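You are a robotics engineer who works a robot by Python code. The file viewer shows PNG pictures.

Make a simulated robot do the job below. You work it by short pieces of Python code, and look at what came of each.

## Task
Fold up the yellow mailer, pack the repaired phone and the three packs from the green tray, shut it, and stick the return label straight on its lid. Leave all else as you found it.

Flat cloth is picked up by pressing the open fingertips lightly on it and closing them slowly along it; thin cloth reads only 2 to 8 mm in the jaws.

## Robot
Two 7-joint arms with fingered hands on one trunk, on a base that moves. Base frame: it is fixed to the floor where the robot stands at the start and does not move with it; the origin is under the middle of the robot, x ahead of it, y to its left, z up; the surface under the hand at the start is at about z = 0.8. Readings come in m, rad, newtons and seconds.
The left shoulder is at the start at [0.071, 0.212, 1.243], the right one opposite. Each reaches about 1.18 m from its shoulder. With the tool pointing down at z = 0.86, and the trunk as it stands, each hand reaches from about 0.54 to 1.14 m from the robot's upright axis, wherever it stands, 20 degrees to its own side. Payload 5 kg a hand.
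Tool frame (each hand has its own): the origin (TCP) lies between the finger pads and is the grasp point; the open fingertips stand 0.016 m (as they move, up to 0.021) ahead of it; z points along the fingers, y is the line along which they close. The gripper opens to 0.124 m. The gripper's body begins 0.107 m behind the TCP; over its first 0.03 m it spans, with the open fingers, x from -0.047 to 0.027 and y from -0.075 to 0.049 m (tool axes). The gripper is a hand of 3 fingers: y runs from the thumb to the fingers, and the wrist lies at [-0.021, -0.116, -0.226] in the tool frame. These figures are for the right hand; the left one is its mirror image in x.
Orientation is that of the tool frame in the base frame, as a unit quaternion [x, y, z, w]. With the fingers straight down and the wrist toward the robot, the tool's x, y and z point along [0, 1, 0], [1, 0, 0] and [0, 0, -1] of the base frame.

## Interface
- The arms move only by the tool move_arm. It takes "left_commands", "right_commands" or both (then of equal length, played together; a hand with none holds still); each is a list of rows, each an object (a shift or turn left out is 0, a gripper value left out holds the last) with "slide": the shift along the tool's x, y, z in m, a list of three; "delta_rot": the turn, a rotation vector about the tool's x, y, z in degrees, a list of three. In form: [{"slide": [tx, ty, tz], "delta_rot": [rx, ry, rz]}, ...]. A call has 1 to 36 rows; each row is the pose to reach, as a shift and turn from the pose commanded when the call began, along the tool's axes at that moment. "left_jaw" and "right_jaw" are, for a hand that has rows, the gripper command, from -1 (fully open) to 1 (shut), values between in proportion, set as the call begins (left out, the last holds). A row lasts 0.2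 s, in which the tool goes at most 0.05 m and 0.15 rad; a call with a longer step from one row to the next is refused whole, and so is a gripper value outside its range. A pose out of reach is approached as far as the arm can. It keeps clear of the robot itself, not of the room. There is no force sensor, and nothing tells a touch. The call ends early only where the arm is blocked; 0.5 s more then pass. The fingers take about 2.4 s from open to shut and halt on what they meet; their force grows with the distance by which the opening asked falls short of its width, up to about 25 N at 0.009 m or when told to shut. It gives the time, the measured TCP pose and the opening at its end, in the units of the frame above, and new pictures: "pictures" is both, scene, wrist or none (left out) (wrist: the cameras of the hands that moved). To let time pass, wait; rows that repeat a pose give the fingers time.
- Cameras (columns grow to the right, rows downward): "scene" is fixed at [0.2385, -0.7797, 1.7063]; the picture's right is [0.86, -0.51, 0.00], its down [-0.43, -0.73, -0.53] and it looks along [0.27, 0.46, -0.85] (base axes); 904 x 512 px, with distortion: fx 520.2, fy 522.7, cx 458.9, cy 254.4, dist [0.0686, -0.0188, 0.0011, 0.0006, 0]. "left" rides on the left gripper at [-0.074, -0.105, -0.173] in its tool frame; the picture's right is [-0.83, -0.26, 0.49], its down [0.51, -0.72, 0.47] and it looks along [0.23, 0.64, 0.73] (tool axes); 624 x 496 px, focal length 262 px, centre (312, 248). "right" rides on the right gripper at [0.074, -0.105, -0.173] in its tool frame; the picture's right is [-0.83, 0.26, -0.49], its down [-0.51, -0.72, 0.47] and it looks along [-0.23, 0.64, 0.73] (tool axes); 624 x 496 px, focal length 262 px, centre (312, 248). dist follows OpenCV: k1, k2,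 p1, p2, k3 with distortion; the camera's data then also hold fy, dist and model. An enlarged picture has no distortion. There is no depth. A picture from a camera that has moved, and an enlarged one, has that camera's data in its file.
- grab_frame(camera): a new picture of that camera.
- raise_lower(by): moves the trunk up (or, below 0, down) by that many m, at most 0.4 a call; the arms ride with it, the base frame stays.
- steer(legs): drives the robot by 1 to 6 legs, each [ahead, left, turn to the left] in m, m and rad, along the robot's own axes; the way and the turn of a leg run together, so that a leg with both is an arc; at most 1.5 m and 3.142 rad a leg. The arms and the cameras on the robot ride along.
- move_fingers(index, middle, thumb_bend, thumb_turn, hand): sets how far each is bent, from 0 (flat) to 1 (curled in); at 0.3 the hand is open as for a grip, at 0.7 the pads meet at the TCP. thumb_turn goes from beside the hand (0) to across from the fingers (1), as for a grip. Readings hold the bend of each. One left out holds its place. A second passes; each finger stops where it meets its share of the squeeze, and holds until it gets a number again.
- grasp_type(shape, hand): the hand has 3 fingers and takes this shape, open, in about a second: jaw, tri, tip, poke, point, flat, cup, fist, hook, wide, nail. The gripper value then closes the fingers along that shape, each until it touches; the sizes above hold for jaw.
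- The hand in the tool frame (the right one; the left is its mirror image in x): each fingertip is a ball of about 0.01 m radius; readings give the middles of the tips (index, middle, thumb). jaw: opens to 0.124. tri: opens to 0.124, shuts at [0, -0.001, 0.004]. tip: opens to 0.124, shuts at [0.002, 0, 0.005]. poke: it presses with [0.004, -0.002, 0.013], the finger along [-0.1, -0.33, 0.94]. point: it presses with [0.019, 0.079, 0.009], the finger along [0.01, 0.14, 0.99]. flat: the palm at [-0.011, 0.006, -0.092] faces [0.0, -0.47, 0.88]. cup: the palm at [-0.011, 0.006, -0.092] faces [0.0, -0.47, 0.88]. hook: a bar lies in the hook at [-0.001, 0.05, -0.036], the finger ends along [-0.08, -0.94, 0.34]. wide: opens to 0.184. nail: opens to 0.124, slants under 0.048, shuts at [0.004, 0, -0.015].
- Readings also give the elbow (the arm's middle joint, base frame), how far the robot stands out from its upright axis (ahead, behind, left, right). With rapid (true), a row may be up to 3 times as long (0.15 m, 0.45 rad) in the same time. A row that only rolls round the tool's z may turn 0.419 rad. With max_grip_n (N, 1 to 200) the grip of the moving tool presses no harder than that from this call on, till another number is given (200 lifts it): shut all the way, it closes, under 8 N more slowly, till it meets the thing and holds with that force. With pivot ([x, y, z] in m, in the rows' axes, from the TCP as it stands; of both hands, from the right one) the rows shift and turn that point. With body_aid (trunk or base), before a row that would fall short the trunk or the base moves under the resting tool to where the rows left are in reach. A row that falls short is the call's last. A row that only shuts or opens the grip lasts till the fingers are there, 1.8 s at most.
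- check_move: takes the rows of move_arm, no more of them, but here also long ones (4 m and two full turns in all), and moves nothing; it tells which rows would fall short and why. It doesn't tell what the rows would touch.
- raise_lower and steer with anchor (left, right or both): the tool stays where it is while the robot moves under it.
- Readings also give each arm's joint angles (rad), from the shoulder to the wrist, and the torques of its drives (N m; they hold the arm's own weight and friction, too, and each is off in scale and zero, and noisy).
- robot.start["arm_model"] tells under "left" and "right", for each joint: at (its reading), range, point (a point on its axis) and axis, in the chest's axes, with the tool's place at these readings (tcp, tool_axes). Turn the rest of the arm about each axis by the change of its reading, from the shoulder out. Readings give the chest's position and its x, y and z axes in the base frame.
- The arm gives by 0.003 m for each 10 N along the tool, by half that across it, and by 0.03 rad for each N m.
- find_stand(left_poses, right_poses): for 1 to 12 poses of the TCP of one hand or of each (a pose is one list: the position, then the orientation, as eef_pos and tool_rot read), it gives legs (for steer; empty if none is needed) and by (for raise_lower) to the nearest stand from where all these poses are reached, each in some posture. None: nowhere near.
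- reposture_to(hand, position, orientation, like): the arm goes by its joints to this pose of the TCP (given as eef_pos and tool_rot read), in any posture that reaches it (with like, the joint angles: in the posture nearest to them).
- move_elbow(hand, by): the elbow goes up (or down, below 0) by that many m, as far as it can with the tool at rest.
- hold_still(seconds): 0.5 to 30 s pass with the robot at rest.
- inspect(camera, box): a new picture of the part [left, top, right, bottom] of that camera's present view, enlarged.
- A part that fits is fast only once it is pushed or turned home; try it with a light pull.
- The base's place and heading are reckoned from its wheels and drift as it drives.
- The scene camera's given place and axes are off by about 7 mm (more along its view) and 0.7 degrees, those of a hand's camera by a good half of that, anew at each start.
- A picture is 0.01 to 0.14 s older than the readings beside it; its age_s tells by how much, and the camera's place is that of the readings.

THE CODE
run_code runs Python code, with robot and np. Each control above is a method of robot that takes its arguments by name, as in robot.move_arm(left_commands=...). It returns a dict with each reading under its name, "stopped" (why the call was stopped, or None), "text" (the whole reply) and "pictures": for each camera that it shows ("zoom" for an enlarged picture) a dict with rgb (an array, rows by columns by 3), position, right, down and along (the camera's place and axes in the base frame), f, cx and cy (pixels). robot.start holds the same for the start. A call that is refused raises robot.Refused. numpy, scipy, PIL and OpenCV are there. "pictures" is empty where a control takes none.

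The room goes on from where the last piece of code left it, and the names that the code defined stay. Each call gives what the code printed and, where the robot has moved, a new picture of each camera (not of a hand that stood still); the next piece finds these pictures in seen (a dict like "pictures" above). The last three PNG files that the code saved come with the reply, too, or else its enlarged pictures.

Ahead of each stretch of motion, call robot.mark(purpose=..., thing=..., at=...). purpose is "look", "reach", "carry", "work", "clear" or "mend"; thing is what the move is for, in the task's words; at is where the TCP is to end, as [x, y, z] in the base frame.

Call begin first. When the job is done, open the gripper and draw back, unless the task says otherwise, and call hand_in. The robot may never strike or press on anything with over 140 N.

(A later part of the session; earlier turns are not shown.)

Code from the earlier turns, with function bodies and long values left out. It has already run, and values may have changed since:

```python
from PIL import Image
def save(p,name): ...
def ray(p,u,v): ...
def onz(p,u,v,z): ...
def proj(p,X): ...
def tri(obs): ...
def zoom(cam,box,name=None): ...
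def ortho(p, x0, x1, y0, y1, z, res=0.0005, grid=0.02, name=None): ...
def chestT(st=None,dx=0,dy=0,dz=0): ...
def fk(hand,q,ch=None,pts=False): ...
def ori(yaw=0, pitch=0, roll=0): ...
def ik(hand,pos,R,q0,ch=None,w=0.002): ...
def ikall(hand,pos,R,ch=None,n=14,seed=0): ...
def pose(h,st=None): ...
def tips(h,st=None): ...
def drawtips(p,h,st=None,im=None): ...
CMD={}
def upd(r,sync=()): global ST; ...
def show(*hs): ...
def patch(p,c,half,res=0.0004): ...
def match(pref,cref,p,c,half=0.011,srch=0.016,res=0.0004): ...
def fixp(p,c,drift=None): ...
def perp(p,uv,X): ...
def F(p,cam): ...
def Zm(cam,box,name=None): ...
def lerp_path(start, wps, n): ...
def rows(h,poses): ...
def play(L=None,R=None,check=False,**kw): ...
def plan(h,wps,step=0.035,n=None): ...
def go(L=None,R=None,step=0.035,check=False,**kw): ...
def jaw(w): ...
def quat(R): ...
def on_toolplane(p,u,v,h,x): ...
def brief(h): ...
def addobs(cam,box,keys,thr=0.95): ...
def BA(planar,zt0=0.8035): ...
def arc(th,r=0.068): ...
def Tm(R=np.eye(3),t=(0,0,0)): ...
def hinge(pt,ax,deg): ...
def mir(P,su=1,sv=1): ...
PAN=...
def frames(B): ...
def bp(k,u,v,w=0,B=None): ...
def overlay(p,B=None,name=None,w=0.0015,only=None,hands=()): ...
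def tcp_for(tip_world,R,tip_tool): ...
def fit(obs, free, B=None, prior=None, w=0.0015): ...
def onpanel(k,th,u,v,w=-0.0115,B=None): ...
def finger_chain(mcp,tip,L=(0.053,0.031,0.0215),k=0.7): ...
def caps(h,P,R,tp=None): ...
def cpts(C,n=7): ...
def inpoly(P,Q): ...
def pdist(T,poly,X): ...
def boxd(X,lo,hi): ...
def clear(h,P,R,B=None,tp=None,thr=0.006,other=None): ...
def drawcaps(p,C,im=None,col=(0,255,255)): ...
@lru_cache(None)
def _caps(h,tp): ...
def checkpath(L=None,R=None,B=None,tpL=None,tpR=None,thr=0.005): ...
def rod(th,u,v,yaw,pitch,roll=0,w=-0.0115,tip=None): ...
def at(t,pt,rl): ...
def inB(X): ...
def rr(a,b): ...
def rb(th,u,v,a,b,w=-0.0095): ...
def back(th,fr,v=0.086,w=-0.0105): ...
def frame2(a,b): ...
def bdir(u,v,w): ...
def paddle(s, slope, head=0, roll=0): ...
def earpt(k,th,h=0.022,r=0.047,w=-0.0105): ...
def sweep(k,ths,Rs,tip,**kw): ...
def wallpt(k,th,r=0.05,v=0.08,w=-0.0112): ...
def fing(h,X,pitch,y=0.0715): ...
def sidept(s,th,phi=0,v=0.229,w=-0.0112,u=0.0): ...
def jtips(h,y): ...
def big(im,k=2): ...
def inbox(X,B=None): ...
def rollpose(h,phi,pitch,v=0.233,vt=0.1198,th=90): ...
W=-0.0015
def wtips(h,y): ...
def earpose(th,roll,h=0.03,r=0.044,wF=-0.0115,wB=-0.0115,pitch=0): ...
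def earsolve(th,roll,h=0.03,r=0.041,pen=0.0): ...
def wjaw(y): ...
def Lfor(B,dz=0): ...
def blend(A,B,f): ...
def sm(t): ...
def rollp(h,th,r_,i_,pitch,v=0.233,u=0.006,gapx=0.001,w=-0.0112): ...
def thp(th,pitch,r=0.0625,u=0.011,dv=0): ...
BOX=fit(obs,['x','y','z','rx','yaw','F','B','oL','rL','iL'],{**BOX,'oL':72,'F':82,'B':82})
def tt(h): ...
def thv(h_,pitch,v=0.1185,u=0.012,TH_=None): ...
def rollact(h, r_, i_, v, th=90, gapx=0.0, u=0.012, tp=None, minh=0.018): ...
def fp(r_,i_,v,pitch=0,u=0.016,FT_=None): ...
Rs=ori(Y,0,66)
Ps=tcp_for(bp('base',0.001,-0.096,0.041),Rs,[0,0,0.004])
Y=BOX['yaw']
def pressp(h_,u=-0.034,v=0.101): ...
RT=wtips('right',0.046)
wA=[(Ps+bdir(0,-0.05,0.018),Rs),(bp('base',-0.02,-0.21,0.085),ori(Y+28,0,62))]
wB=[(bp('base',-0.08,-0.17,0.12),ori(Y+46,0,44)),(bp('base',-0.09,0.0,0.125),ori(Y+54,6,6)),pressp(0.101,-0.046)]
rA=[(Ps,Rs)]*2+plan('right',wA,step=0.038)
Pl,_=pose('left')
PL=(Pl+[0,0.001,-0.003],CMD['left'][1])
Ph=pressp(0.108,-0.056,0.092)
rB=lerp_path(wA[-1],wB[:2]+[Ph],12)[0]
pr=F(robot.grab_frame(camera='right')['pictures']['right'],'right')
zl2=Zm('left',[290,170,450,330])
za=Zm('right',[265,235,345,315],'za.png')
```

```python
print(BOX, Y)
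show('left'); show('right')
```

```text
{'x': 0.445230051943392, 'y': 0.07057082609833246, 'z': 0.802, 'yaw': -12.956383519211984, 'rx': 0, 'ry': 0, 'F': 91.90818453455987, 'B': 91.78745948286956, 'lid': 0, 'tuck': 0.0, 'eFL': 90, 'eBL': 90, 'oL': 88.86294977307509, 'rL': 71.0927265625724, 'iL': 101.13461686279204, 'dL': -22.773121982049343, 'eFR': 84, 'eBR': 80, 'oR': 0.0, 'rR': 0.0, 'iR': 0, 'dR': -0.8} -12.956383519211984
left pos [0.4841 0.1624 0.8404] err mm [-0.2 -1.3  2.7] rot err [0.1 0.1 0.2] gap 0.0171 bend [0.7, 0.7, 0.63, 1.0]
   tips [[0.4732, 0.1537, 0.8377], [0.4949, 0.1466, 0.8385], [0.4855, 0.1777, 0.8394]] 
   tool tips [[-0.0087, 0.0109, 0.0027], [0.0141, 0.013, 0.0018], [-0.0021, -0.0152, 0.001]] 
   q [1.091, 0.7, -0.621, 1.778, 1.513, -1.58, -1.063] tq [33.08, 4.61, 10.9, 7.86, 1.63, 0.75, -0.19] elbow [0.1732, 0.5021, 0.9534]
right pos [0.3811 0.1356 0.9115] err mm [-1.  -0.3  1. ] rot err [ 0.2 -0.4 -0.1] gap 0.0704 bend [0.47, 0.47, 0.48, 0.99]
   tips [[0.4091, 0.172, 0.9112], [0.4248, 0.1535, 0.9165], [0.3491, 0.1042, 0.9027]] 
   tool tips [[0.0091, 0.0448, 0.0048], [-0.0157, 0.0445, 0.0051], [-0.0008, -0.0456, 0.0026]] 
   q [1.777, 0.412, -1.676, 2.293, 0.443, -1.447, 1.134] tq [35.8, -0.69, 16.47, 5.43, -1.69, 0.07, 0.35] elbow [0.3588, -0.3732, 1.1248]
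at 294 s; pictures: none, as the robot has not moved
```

```python
print(PAN)
ps=F(robot.grab_frame(camera='scene')['pictures']['scene'],'scene'); pr=F(robot.grab_frame(camera='right')['pictures']['right'],'right'); pl=F(robot.grab_frame(camera='left')['pictures']['left'],'left')
Image.fromarray(ps['rgb']).save('s.png');Image.fromarray(pr['rgb']).save('r.png');Image.fromarray(pl['rgb']).save('l.png')
```

```text
{'base': (None, None, None, [(-0.0615, -0.1075), (0.0615, -0.1075), (0.0615, 0.1075), (-0.0615, 0.1075)]), 'F': ('base', (-0.0615, 0, 0), (0, 1, 0), [(-0.0615, -0.105), (-0.1295, -0.105), (-0.1295, -0.01), (-0.1195, -0.005), (-0.1195, 0.005), (-0.1295, 0.01), (-0.1295, 0.105), (-0.0615, 0.105)]), 'B': ('base', (0.0615, 0, 0), (0, -1, 0), [(0.0615, -0.105), (0.1295, -0.105), (0.1295, 0.105), (0.0615, 0.105)]), 'lid': ('B', (0.1295, 0, 0), (0, -1, 0), [(0.1295, -0.0975), (0.2485, -0.0975), (0.2485, 0.0975), (0.1295, 0.0975)]), 'tuck': ('lid', (0.2485, 0, 0), (0, -1, 0), [(0.2485, -0.0925), (0.295, -0.0925), (0.305, -0.088), (0.3105, -0.076), (0.3105, 0.076), (0.305, 0.088), (0.295, 0.0925), (0.2485, 0.0925)]), 'eFL': ('F', (0, 0.105, 0), (1, 0, 0), [(-0.0645, 0.105), (-0.0645, 0.158), (-0.068, 0.162), (-0.112, 0.162), (-0.1255, 0.137), (-0.1275, 0.105)]), 'eBL': ('B', (0, 0.105, 0), (1, 0, 0), [(0.0645, 0.105), (0.0645, 0.158), (0.068, 0.162), (0.112, 0.162), (0.1255, 0.137), (0.1275, 0.105)]), 'oL': ('base', (0, 0.1075, 0), (1, 0, 0), [(-0.063, 0.1075), (-0.063, 0.1765), (0.063, 0.1765), (0.063, 0.1075)]), 'rL': ('oL', (0, 0.1765, 0), (1, 0, 0), [(-0.0585, 0.1765), (-0.0585, 0.183), (0.0585, 0.183), (0.0585, 0.1765)]), 'iL': ('rL', (0, 0.183, 0), (1, 0, 0), [(-0.0585, 0.183), (-0.0555, 0.2485), (-0.044, 0.2485), (-0.042, 0.2515), (-0.022, 0.2515), (-0.02, 0.2485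), (0.02, 0.2485), (0.022, 0.2515), (0.042, 0.2515), (0.044, 0.2485), (0.0555, 0.2485), (0.0585, 0.183)]), 'dL': ('lid', (0, 0.0975, 0), (1, 0, 0), [(0.132, 0.0975), (0.136, 0.113), (0.15, 0.131), (0.166, 0.146), (0.181, 0.156), (0.2215, 0.156), (0.2425, 0.0975)]), 'eFR': ('F', (0, -0.105, 0), (-1, 0, 0), [(-0.0645, -0.105), (-0.0645, -0.158), (-0.068, -0.162), (-0.112, -0.162), (-0.1255, -0.137), (-0.1275, -0.105)]), 'eBR': ('B', (0, -0.105, 0), (-1, 0, 0), [(0.0645, -0.105), (0.0645, -0.158), (0.068, -0.162), (0.112, -0.162), (0.1255, -0.137), (0.1275, -0.105)]), 'oR': ('base', (0, -0.1075, 0), (-1, 0, 0), [(-0.063, -0.1075), (-0.063, -0.1765), (0.063, -0.1765), (0.063, -0.1075)]), 'rR': ('oR', (0, -0.1765, 0), (-1, 0, 0), [(-0.0585, -0.1765), (-0.0585, -0.183), (0.0585, -0.183), (0.0585, -0.1765)]), 'iR': ('rR', (0, -0.183, 0), (-1, 0, 0), [(-0.0585, -0.183), (-0.0555, -0.2485), (-0.044, -0.2485), (-0.042, -0.2515), (-0.022, -0.2515), (-0.02, -0.2485), (0.02, -0.2485), (0.022, -0.2515), (0.042, -0.2515), (0.044, -0.2485), (0.0555, -0.2485), (0.0585, -0.183)]), 'dR': ('lid', (0, -0.0975, 0), (-1, 0, 0), [(0.132, -0.0975), (0.136, -0.113), (0.15, -0.131), (0.166, -0.146), (0.181, -0.156), (0.2215, -0.156), (0.2425, -0.0975)])}
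at 294 s; pictures: s.png, r.png, l.png
```

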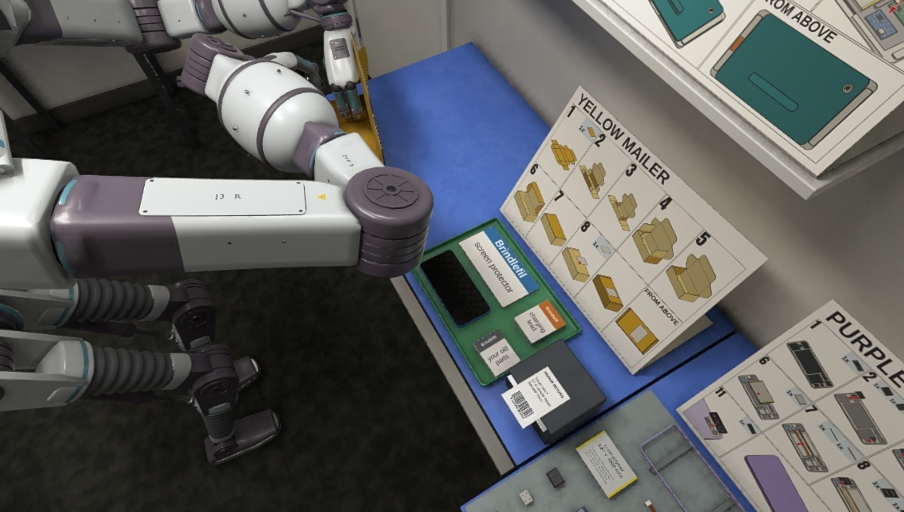

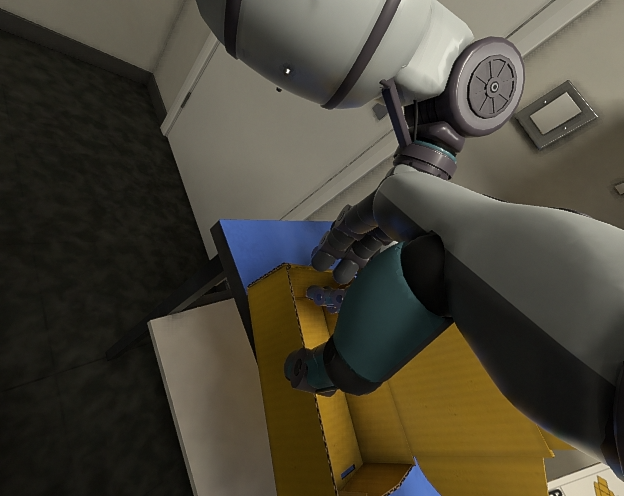

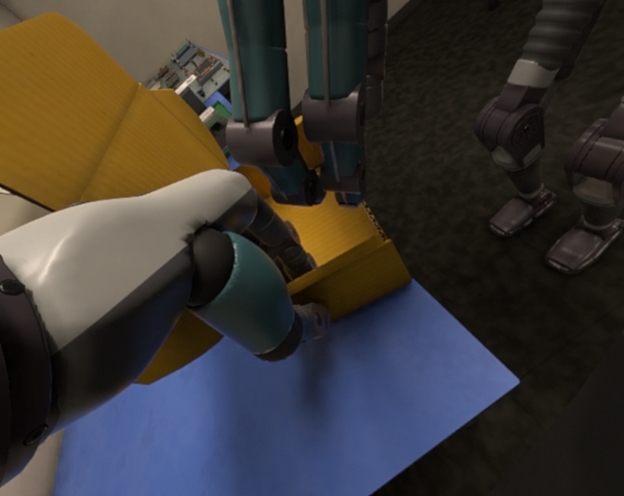

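```python
z1=Zm('right',[260,235,380,345],'z1.png')
overlay(z1,BOX,'z1o.png',hands=('right',))
z2=Zm('left',[270,170,430,330],'z2.png')
print(inbox(tips('right')).round(4), inbox(tips('left')).round(4))
```

```text
[[-0.0579  0.0908  0.1092]
 [-0.0386  0.0763  0.1145]
 [-0.1012  0.0112  0.1007]] [[0.0086 0.0873 0.0357]
 [0.0314 0.0852 0.0365]
 [0.0152 0.1134 0.0374]]
at 294 s; pictures: z1.png, z1o.png, z2.png
```

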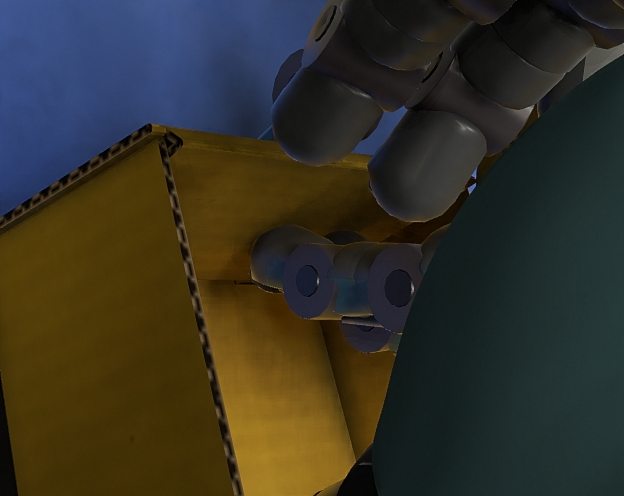

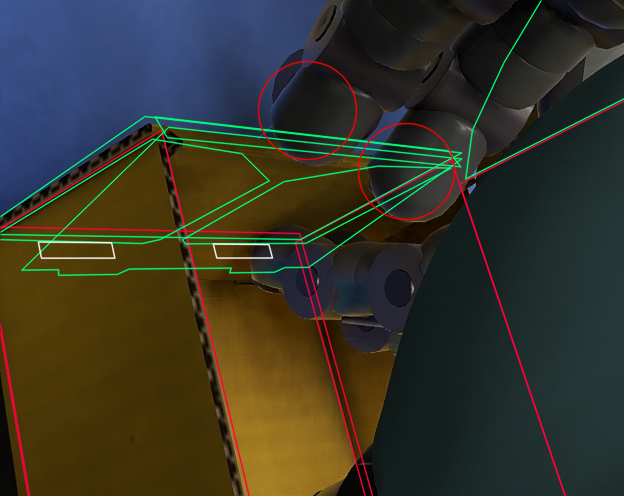

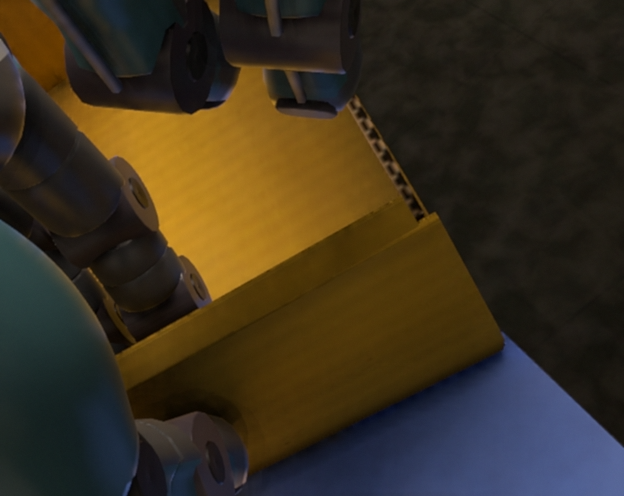

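```python
overlay(z1,BOX,'z1o.png',only=['F'],hands=('right','left'))
overlay(z2,BOX,'z2o.png',only=['F','oL','rL'],hands=('right','left'))
r=upd(robot.hold_still(seconds=0.5)); print(r['text'])
```

```text
clock: 294.4
left_eef_pos: [0.4841, 0.1622, 0.8403]
left_tool_rot: [0.994, -0.113, -0.001, -0.001]
left_finger_gap: 0.0171
left_shape: jaw
left_bend: [0.7, 0.7, 0.63, 1.0]
left_fingertips: [[-0.0087, 0.0109, 0.0027], [0.0141, 0.013, 0.0018], [-0.0021, -0.0152, 0.001]]
left_joint angles: [1.091, 0.7, -0.621, 1.778, 1.513, -1.58, -1.063]
left_joint torques: [31.62, 5.88, 9.66, 9.04, 1.27, 0.71, -0.42]
left_elbow: [0.1732, 0.5021, 0.9534]
right_eef_pos: [0.3809, 0.1355, 0.9113]
right_tool_rot: [0.405, 0.905, 0.019, 0.134]
right_finger_gap: 0.0704
right_shape: wide
right_bend: [0.47, 0.47, 0.48, 0.99]
right_fingertips: [[0.0091, 0.0448, 0.0048], [-0.0157, 0.0445, 0.0051], [-0.0008, -0.0456, 0.0026]]
right_joint angles: [1.777, 0.412, -1.676, 2.295, 0.443, -1.445, 1.134]
right_joint torques: [35.27, 0.36, 16.47, 5.91, -1.4, 0.29, 0.31]
right_elbow: [0.3594, -0.3709, 1.1251]
trunk travel left (down, up): [-0.438, 0.126]
robot x, y, heading: [-0.1482, -0.0016, -0.002]
stands out: [0.737, 0.26, 0.601, 0.448]
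chest position: [-0.0947, 0.0012, 1.2554]
chest axes: [[0.8941, -0.0024, -0.4478], [0.0027, 1.0, 0.0], [0.4478, -0.0012, 0.8941]]
at 294 s; pictures: scene, z1o.png, z2o.png
```

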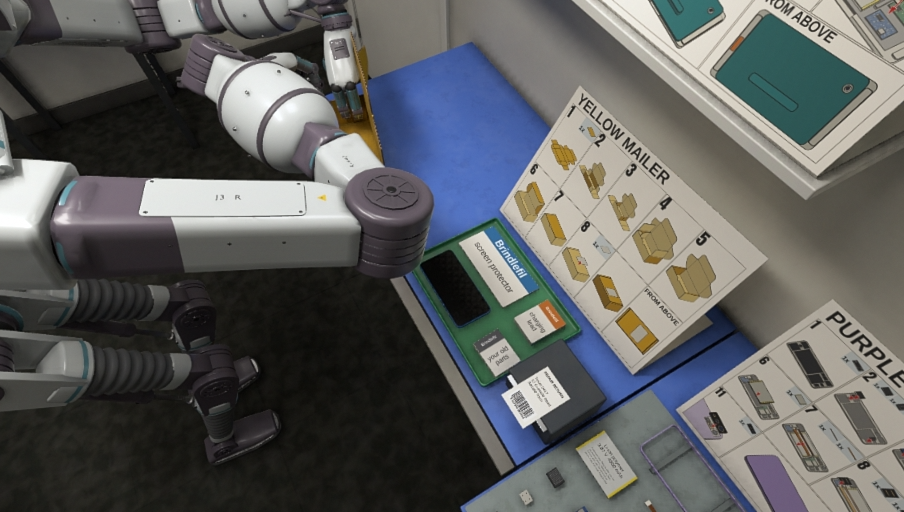

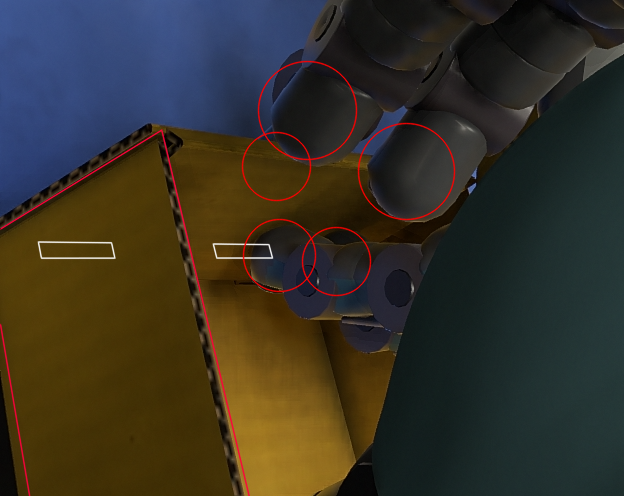

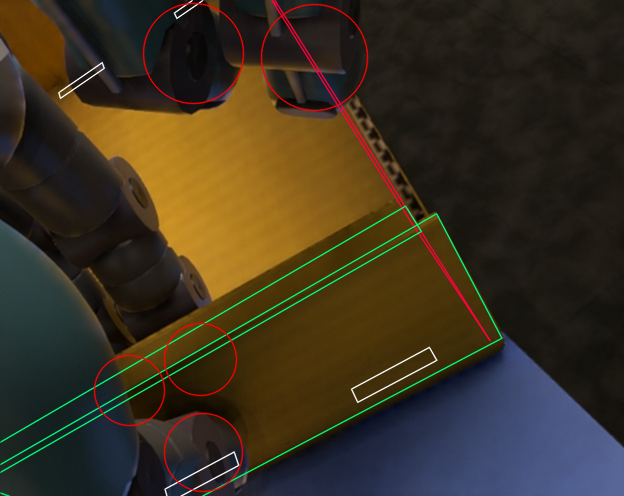

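```python
Rw=plan('right',[pressp(0.095,-0.046,0.097),pressp(0.085,-0.043,0.0985)],n=4)
checkpath(R=Rw,tpR=tt('right'),tpL=tt('left'),thr=0.008)
robot.mark(purpose='work',thing='yellow mailer',at=Rw[-1][0].tolist())
play(R=Rw); show('right'); print(inbox(tips('right')).round(4))
z1=Zm('right',[260,235,380,345],'z1.png')
z2=Zm('left',[290,190,410,310],'z2.png')
```

```text
3 {'R': {'idx3~oL': 7.5, 'idx3~rL': 2.7, 'idx3~iL': 2.7}}
right pos [0.3963 0.1389 0.8879] err mm [ 0.1 -0.4  0.4] rot err [ 0.3 -0.4  0.1] gap 0.0704 bend [0.47, 0.47, 0.48, 0.99]
   tips [[0.4242, 0.1755, 0.8877], [0.4399, 0.157, 0.893], [0.3645, 0.1074, 0.879]] 
   tool tips [[0.0091, 0.0448, 0.0048], [-0.0157, 0.0445, 0.0051], [-0.0008, -0.0456, 0.0026]] 
   q [1.761, 0.41, -1.7, 2.244, 0.412, -1.398, 1.127] tq [35.1, -1.27, 17.43, 5.89, -1.45, 0.2, 0.32] elbow [0.3602, -0.3708, 1.1127]
[[-0.044   0.0975  0.0857]
 [-0.0246  0.083   0.091 ]
 [-0.087   0.0178  0.077 ]]
at 296 s; pictures: scene, right, z1.png, z2.png
```

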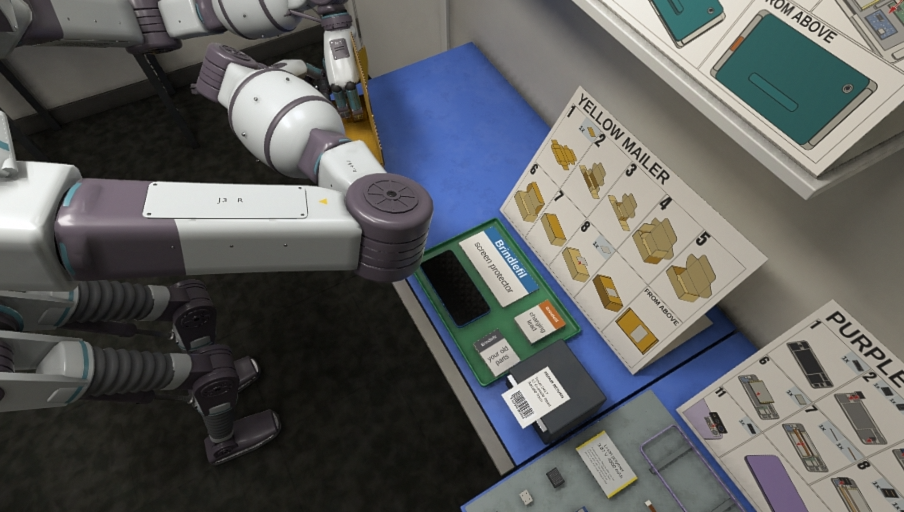

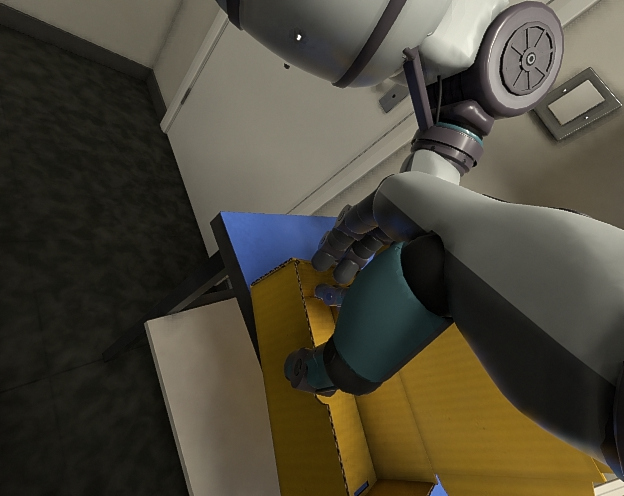

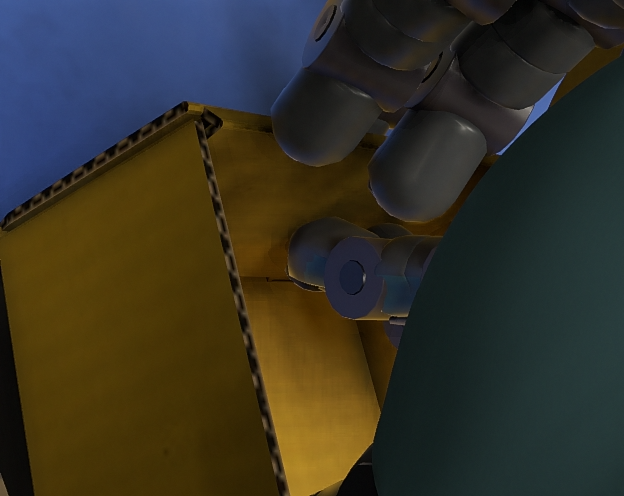

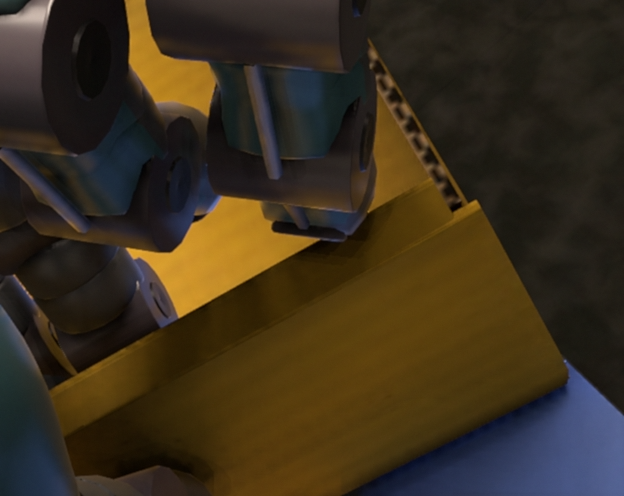

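```python
Rw=plan('right',[pressp(0.074,-0.043,0.0995)],n=3)
robot.mark(purpose='work',thing='yellow mailer',at=Rw[-1][0].tolist())
play(R=Rw); show(); print(inbox(tips('right')).round(4))
z1=Zm('right',[260,235,380,345],'z1.png')
z2=Zm('left',[290,190,410,310],'z2.png')
```

```text
left pos [0.4839 0.1642 0.84  ] err mm [-0.4  0.5  2.3] rot err [ 0.1 -0.   0.3] gap 0.017 bend [0.71, 0.7, 0.63, 1.0]
   tips [[0.473, 0.1555, 0.8373], [0.4948, 0.1484, 0.8382], [0.4852, 0.1795, 0.839]] 
   tool tips [[-0.0087, 0.0109, 0.0027], [0.0141, 0.013, 0.0018], [-0.0021, -0.0152, 0.001]] 
   q [1.096, 0.702, -0.62, 1.78, 1.513, -1.581, -1.061] tq [31.97, 3.2, 9.78, 9.02, 1.93, 0.75, -0.02] elbow [0.1698, 0.5031, 0.9532]
right pos [0.3974 0.1422 0.8818] err mm [1.  1.9 5.3] rot err [ 1.  -0.9  0.2] gap 0.0715 bend [0.46, 0.47, 0.48, 0.99]
   tips [[0.4276, 0.1789, 0.8818], [0.4409, 0.1603, 0.8875], [0.3657, 0.1107, 0.8722]] 
   tool tips [[0.0077, 0.0465, 0.0059], [-0.0157, 0.0445, 0.0051], [-0.0008, -0.0456, 0.0026]] 
   q [1.747, 0.414, -1.703, 2.241, 0.384, -1.382, 1.127] tq [29.7, 1.95, 9.43, 2.95, 0.79, -0.51, 0.25] elbow [0.354, -0.3731, 1.1086]
[[-0.0415  0.1016  0.0798]
 [-0.0243  0.0865  0.0855]
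 [-0.0865  0.0213  0.0702]]
at 297 s; pictures: scene, right, z1.png, z2.png
```

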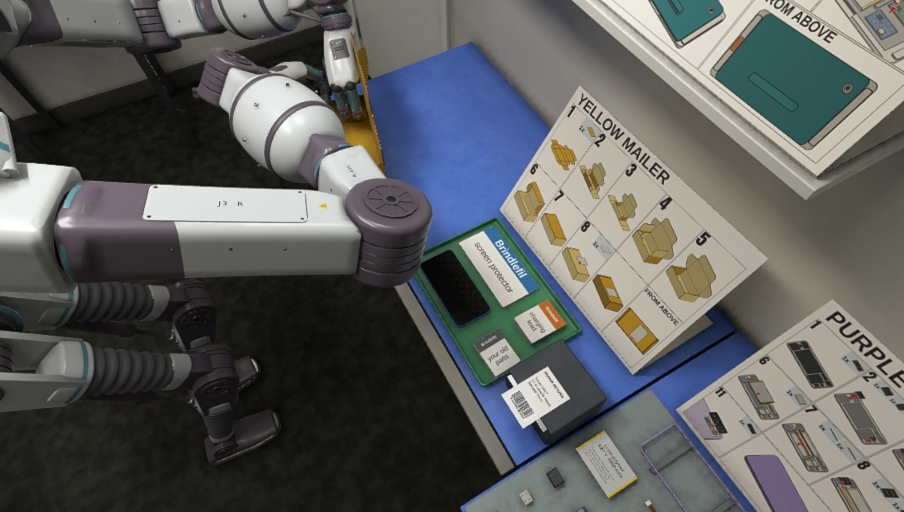

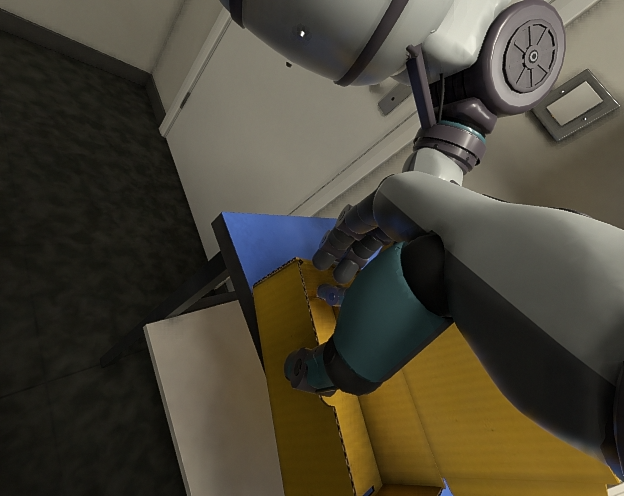

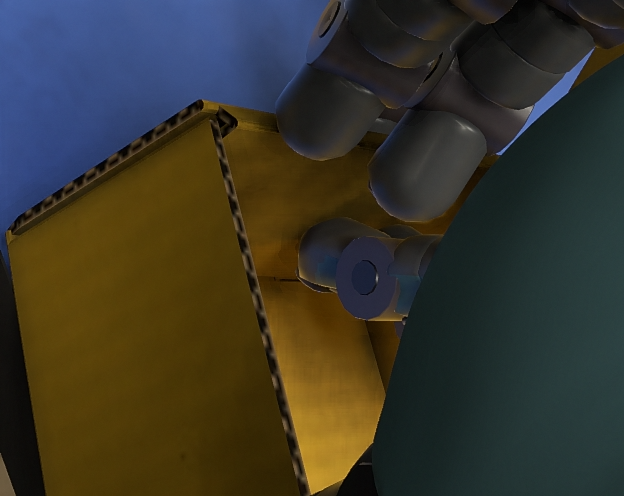

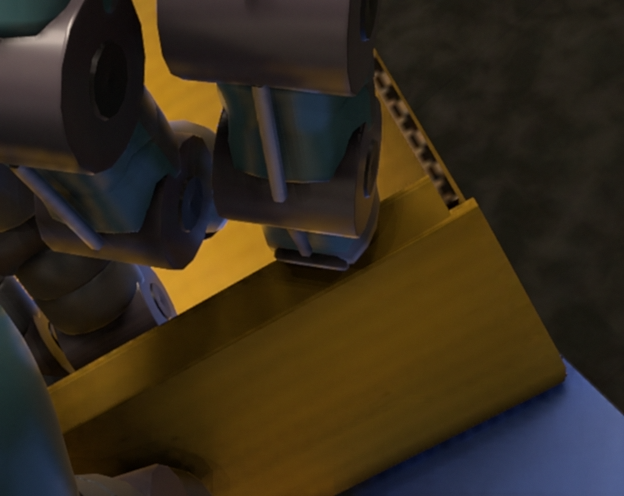

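```python
za=Zm('right',[288,250,328,290],'za.png')
zb=Zm('right',[300,275,340,315],'zb.png')
zc=Zm('left',[350,210,400,260],'zc.png')
```

```text
at 297 s; pictures: za.png, zb.png, zc.png
```

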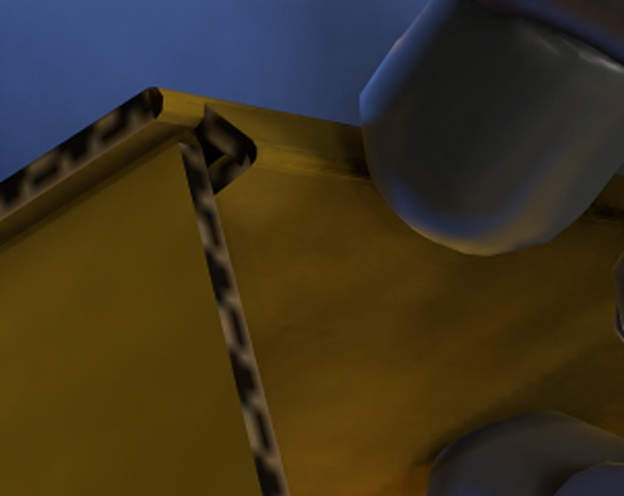

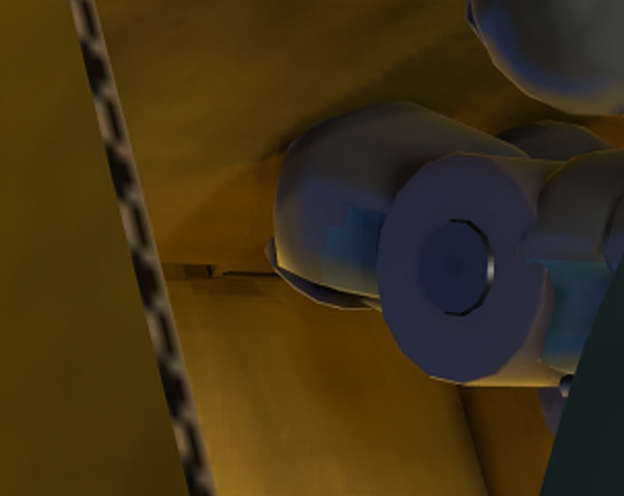

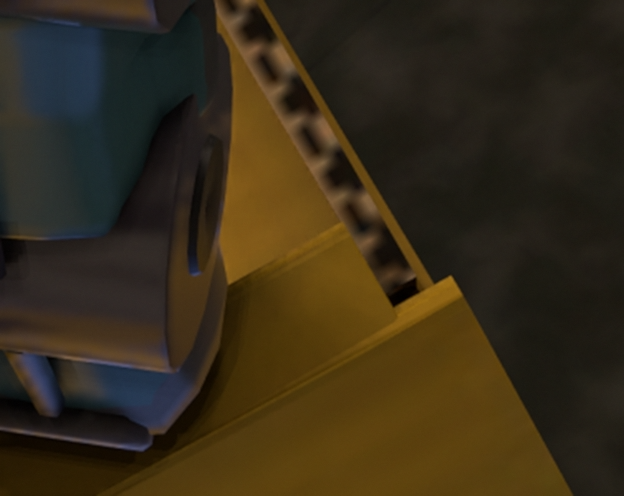

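```python
A,ra=tri([(za,152,100),(zc,452,284)]);Bq,rb=tri([(za,247,153),(zc,347,229)]);C,rc=tri([(za,207,117),(zc,398,313)])
print(inbox([A,C,Bq]).round(4),ra,rc,rb)
print(inbox(tips('right')).round(4),inbox(tips('left')).round(4))
Bt={**BOX,'rL':55,'iL':120}
overlay(za,Bt,'zao.png',w=0,only=['oL','rL','iL','F'],hands=('right',));overlay(zc,Bt,'zco.png',w=0,only=['oL','rL','iL','F'],hands=('right',));overlay(zb,Bt,'zbo.png',w=0,only=['iL','F'],hands=('left',))
```

```text
[[-0.0625  0.1065  0.0681]
 [-0.0582  0.1058  0.0683]
 [-0.0586  0.1009  0.0719]] [0.0005, 0.0005] [0.0011, 0.0011] [0.0006, 0.0006]
[[-0.0415  0.1016  0.0798]
 [-0.0243  0.0865  0.0855]
 [-0.0865  0.0213  0.0702]] [[0.008  0.089  0.0353]
 [0.0308 0.0869 0.0362]
 [0.0146 0.1151 0.037 ]]
at 297 s; pictures: zao.png, zco.png, zbo.png
```

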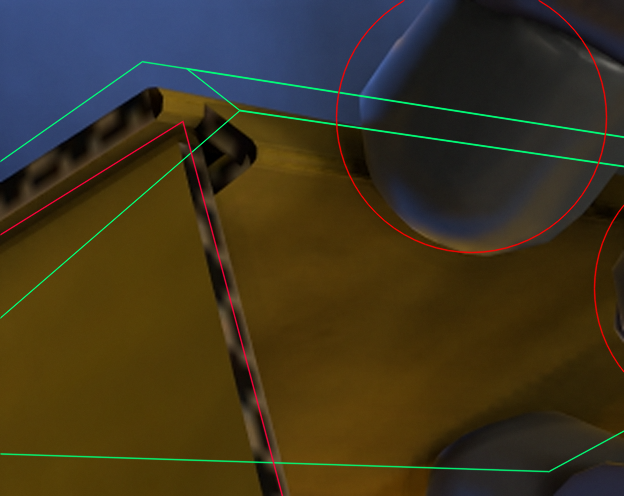

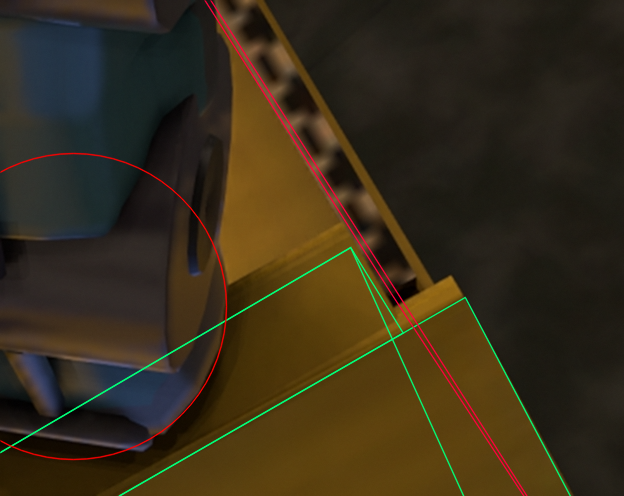

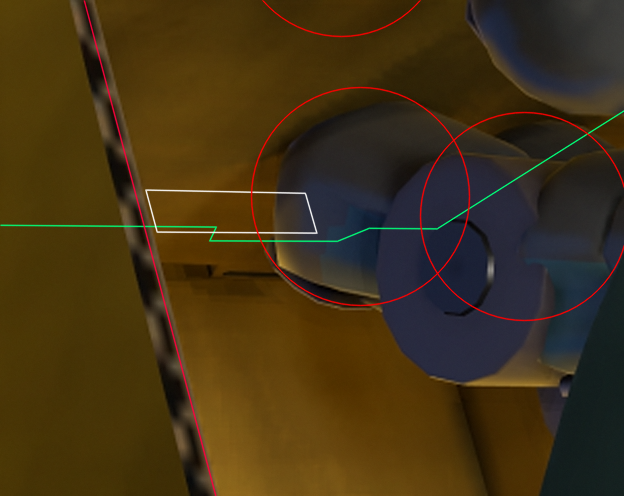

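```python
Lw=plan('left',[(CMD['left'][0]+[0,0,-0.010],None)],n=4)
Rw=plan('right',[pressp(0.067,-0.043,0.097)],n=4)
robot.mark(purpose='work',thing='yellow mailer',at=Rw[-1][0].tolist())
play(L=Lw,R=Rw); show(); print(inbox(tips('right')).round(4),inbox(tips('left')).round(4))
za=Zm('right',[288,250,328,290],'za.png')
zb=Zm('right',[300,275,340,315],'zb.png')
zc=Zm('left',[350,200,410,260],'zc.png')
```

```text
left pos [0.4838 0.1647 0.8366] err mm [-0.5  1.   8.9] rot err [ 0.1 -0.1  0.3] gap 0.017 bend [0.71, 0.7, 0.63, 1.0]
   tips [[0.4738, 0.1579, 0.8344], [0.4961, 0.1493, 0.8357], [0.4854, 0.1784, 0.8347]] 
   tool tips [[-0.0082, 0.0089, 0.0022], [0.0154, 0.0123, 0.0009], [-0.0015, -0.0137, 0.0019]] 
   q [1.091, 0.7, -0.62, 1.773, 1.51, -1.576, -1.07] tq [24.48, 4.34, 4.89, 8.25, 0.79, 0.33, -0.41] elbow [0.1684, 0.5035, 0.9545]
right pos [0.3948 0.1392 0.8796] err mm [-1.   1.3 10.1] rot err [ 1.8 -1.8  0.3] gap 0.0723 bend [0.45, 0.47, 0.48, 0.99]
   tips [[0.4253, 0.177, 0.8815], [0.4382, 0.1573, 0.8861], [0.3633, 0.1078, 0.8691]] 
   tool tips [[0.0081, 0.0477, 0.005], [-0.0157, 0.0445, 0.0051], [-0.0008, -0.0456, 0.0026]] 
   q [1.742, 0.422, -1.717, 2.246, 0.353, -1.37, 1.143] tq [23.59, 2.69, 4.53, 2.99, 2.81, -0.8, -0.17] elbow [0.3523, -0.3814, 1.1092]
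[[-0.0433  0.0993  0.0795]
 [-0.0263  0.0829  0.0841]
 [-0.0882  0.0179  0.0671]] [[0.0083 0.0915 0.0324]
 [0.0319 0.0881 0.0337]
 [0.015  0.1141 0.0327]]
at 298 s; pictures: scene, left, za.png, zb.png, zc.png
```

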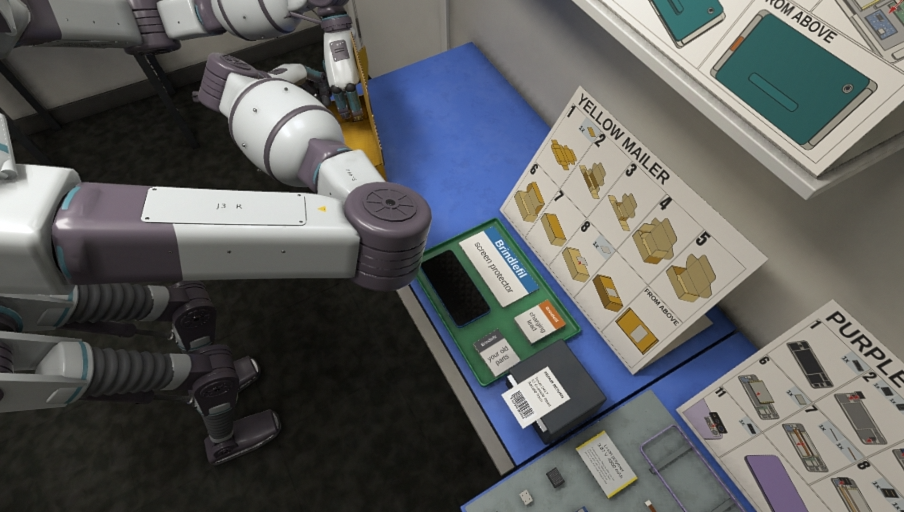

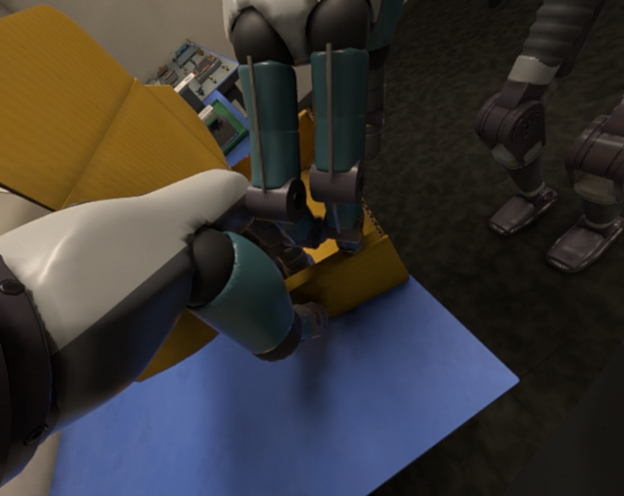

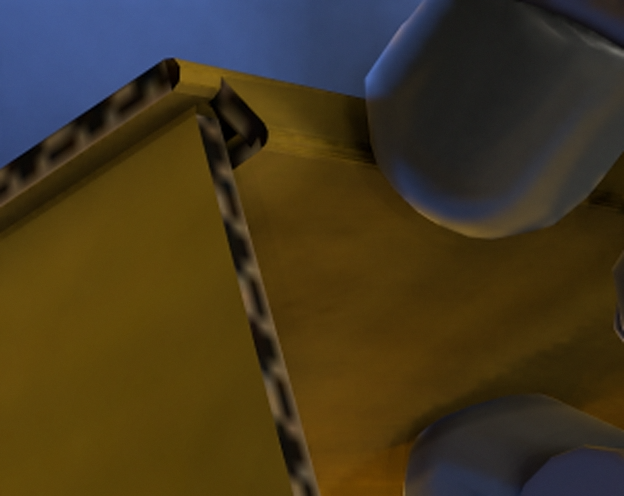

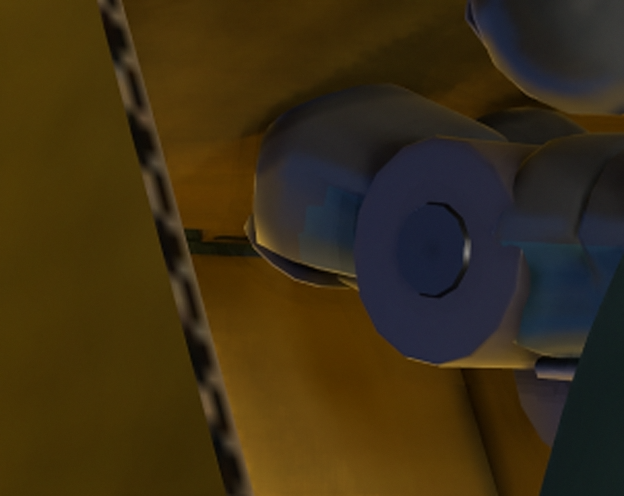

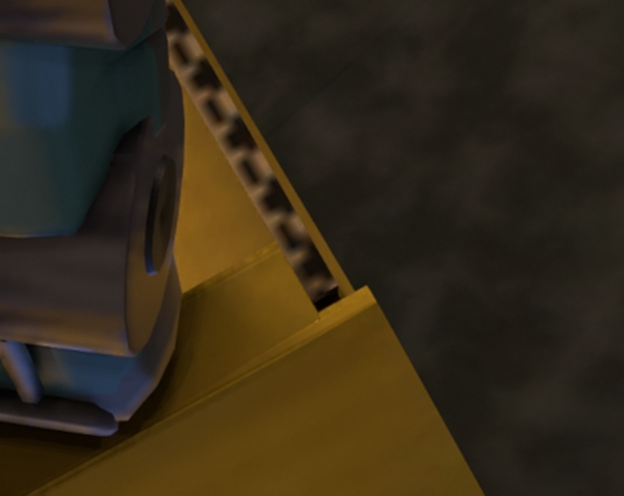

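```python
A,ra=tri([(za,169,72),(zc,367,294)]);Bq,rb=tri([(za,259,137),(zc,279,248)]);C,rc=tri([(za,221,88),(zc,320,319)])
print(inbox([A,C,Bq]).round(4),ra,rc,rb)
zd=Zm('right',[308,282,328,298],'zd.png')
im=zd['rgb'].astype(float);Image.fromarray(np.clip(255*(im/255*2.2)**0.8,0,255).astype(np.uint8)).save('zd.png')
zs=Zm('scene',[325,95,385,135],'zs.png')
```

```text
[[-0.0626  0.1073  0.0686]
 [-0.0583  0.1067  0.0687]
 [-0.0587  0.1011  0.0715]] [0.0002, 0.0002] [0.0008, 0.0008] [0.0004, 0.0004]
at 298 s; pictures: zd.png, zs.png
```

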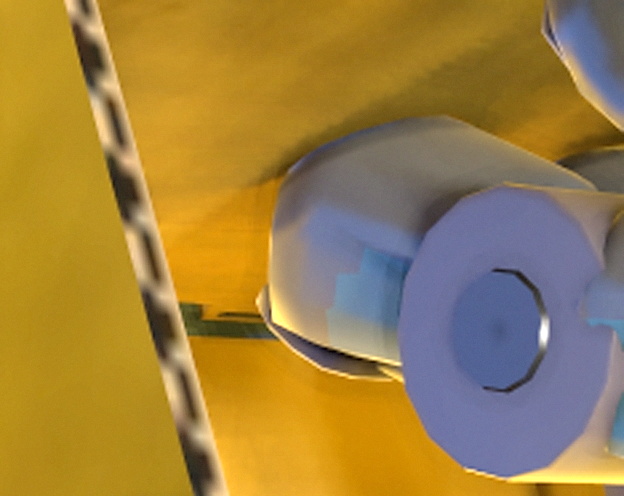

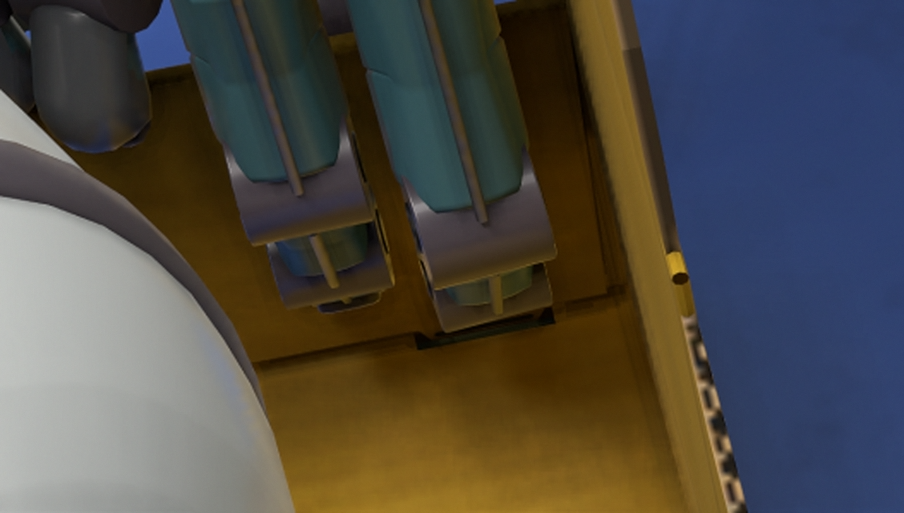

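```python
Lw=plan('left',[(CMD['left'][0]+[0,0,-0.007],None)],n=4)
Rw=plan('right',[pressp(0.059,-0.043,0.0965)],n=4)
robot.mark(purpose='work',thing='yellow mailer',at=Rw[-1][0].tolist())
play(L=Lw,R=Rw); show(); print(inbox(tips('right')).round(4),inbox(tips('left')).round(4))
za=Zm('right',[288,245,328,285],'za.png')
zc=Zm('left',[350,200,410,260],'zc.png')
def bright(p,name,k=2.2): Image.fromarray(np.clip(255*(p['rgb'].astype(float)/255*k)**0.8,0,255).astype(np.uint8)).save(name)
zs=Zm('scene',[335,105,375,130]);bright(zs,'zs.png')
```

```text
left pos [0.4848 0.1635 0.8309] err mm [ 0.5 -0.2 10.2] rot err [ 0.1 -0.2  0.3] gap 0.017 bend [0.71, 0.7, 0.63, 1.0]
   tips [[0.4748, 0.1567, 0.8286], [0.4972, 0.1495, 0.8299], [0.4864, 0.1772, 0.829]] 
   tool tips [[-0.0082, 0.0089, 0.0022], [0.0152, 0.0109, 0.001], [-0.0015, -0.0137, 0.0019]] 
   q [1.084, 0.698, -0.623, 1.768, 1.504, -1.569, -1.079] tq [24.58, 3.21, 4.0, 7.97, 0.99, 0.66, -0.36] elbow [0.1707, 0.506, 0.9488]
right pos [0.3958 0.1407 0.8781] err mm [ 0.1  3.3 16.6] rot err [ 2.9 -2.8  0.3] gap 0.0715 bend [0.46, 0.47, 0.48, 0.99]
   tips [[0.4263, 0.1785, 0.8813], [0.4391, 0.1587, 0.8857], [0.3645, 0.1095, 0.8665]] 
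   tool tips [[0.0081, 0.0477, 0.005], [-0.0157, 0.0445, 0.0051], [-0.0008, -0.0456, 0.0026]] 
   q [1.73, 0.429, -1.719, 2.25, 0.314, -1.361, 1.152] tq [15.93, 3.41, -2.63, 2.05, 5.31, -1.28, -0.4] elbow [0.352, -0.3785, 1.1024]
[[-0.0427  0.1009  0.0793]
 [-0.0258  0.0845  0.0837]
 [-0.0874  0.0199  0.0645]] [[0.0096 0.0905 0.0266]
 [0.0329 0.0886 0.0279]
 [0.0162 0.1131 0.027 ]]
at 300 s; pictures: scene, left, za.png, zc.png, zs.png
```

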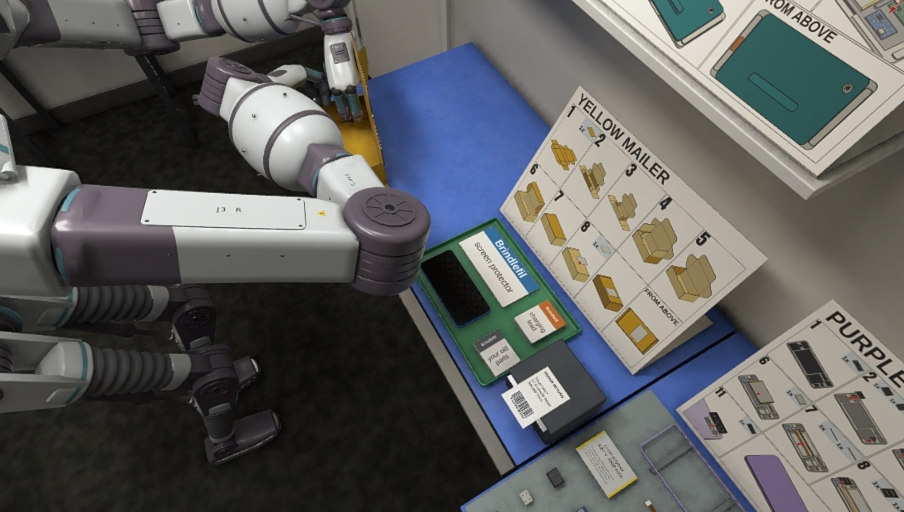

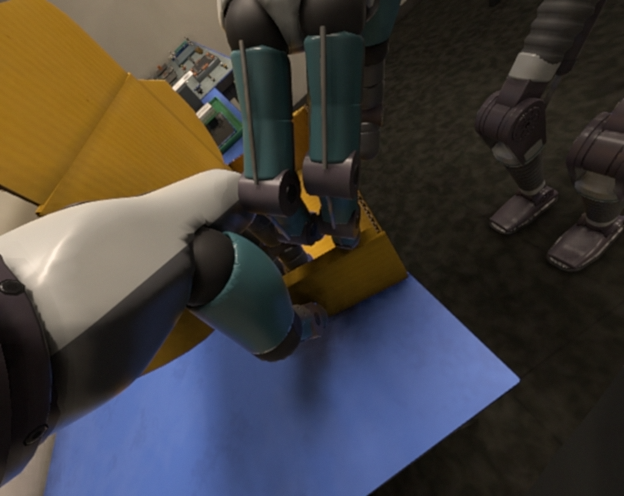

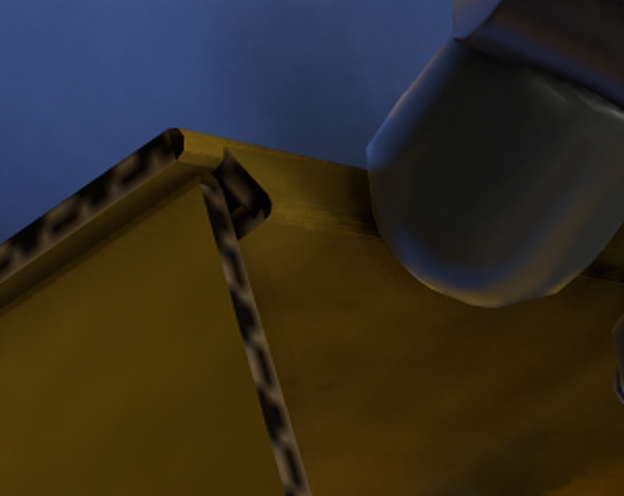

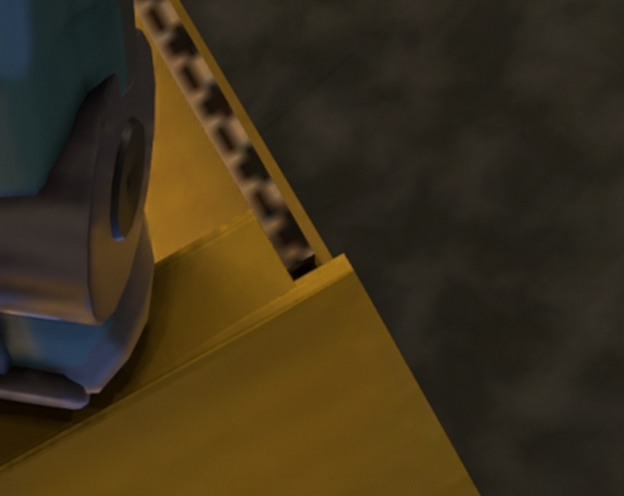

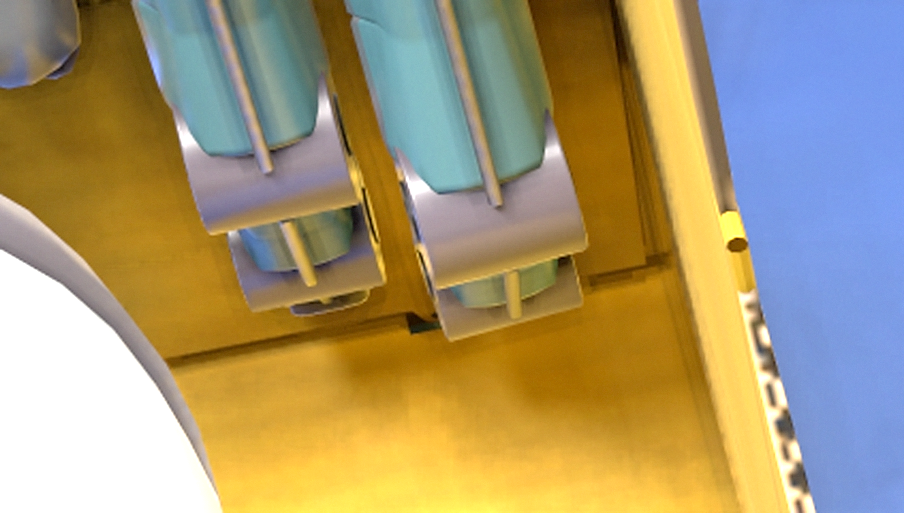

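```python
A,ra=tri([(za,172,142),(zc,343,261)]);Bq,rb=tri([(za,262,205),(zc,253,215)]);C,rc=tri([(za,224,158),(zc,295,286)])
print(inbox([A,C,Bq]).round(4),ra,rc,rb)
zd=Zm('right',[306,282,326,298]);bright(zd,'zd.png')
zs=Zm('scene',[345,112,369,126]);bright(zs,'zs.png')
Bt={**BOX,'oL':90,'rL':63,'iL':117}
im=overlay(zs,Bt,w=0.0015,only=['iL','base']);bright({'rgb':im},'zso.png')
```

```text
[[-0.0626  0.1076  0.0688]
 [-0.0583  0.107   0.069 ]
 [-0.0586  0.1015  0.0717]] [0.0003, 0.0003] [0.0003, 0.0003] [0.0001, 0.0001]
at 300 s; pictures: zd.png, zs.png, zso.png
```

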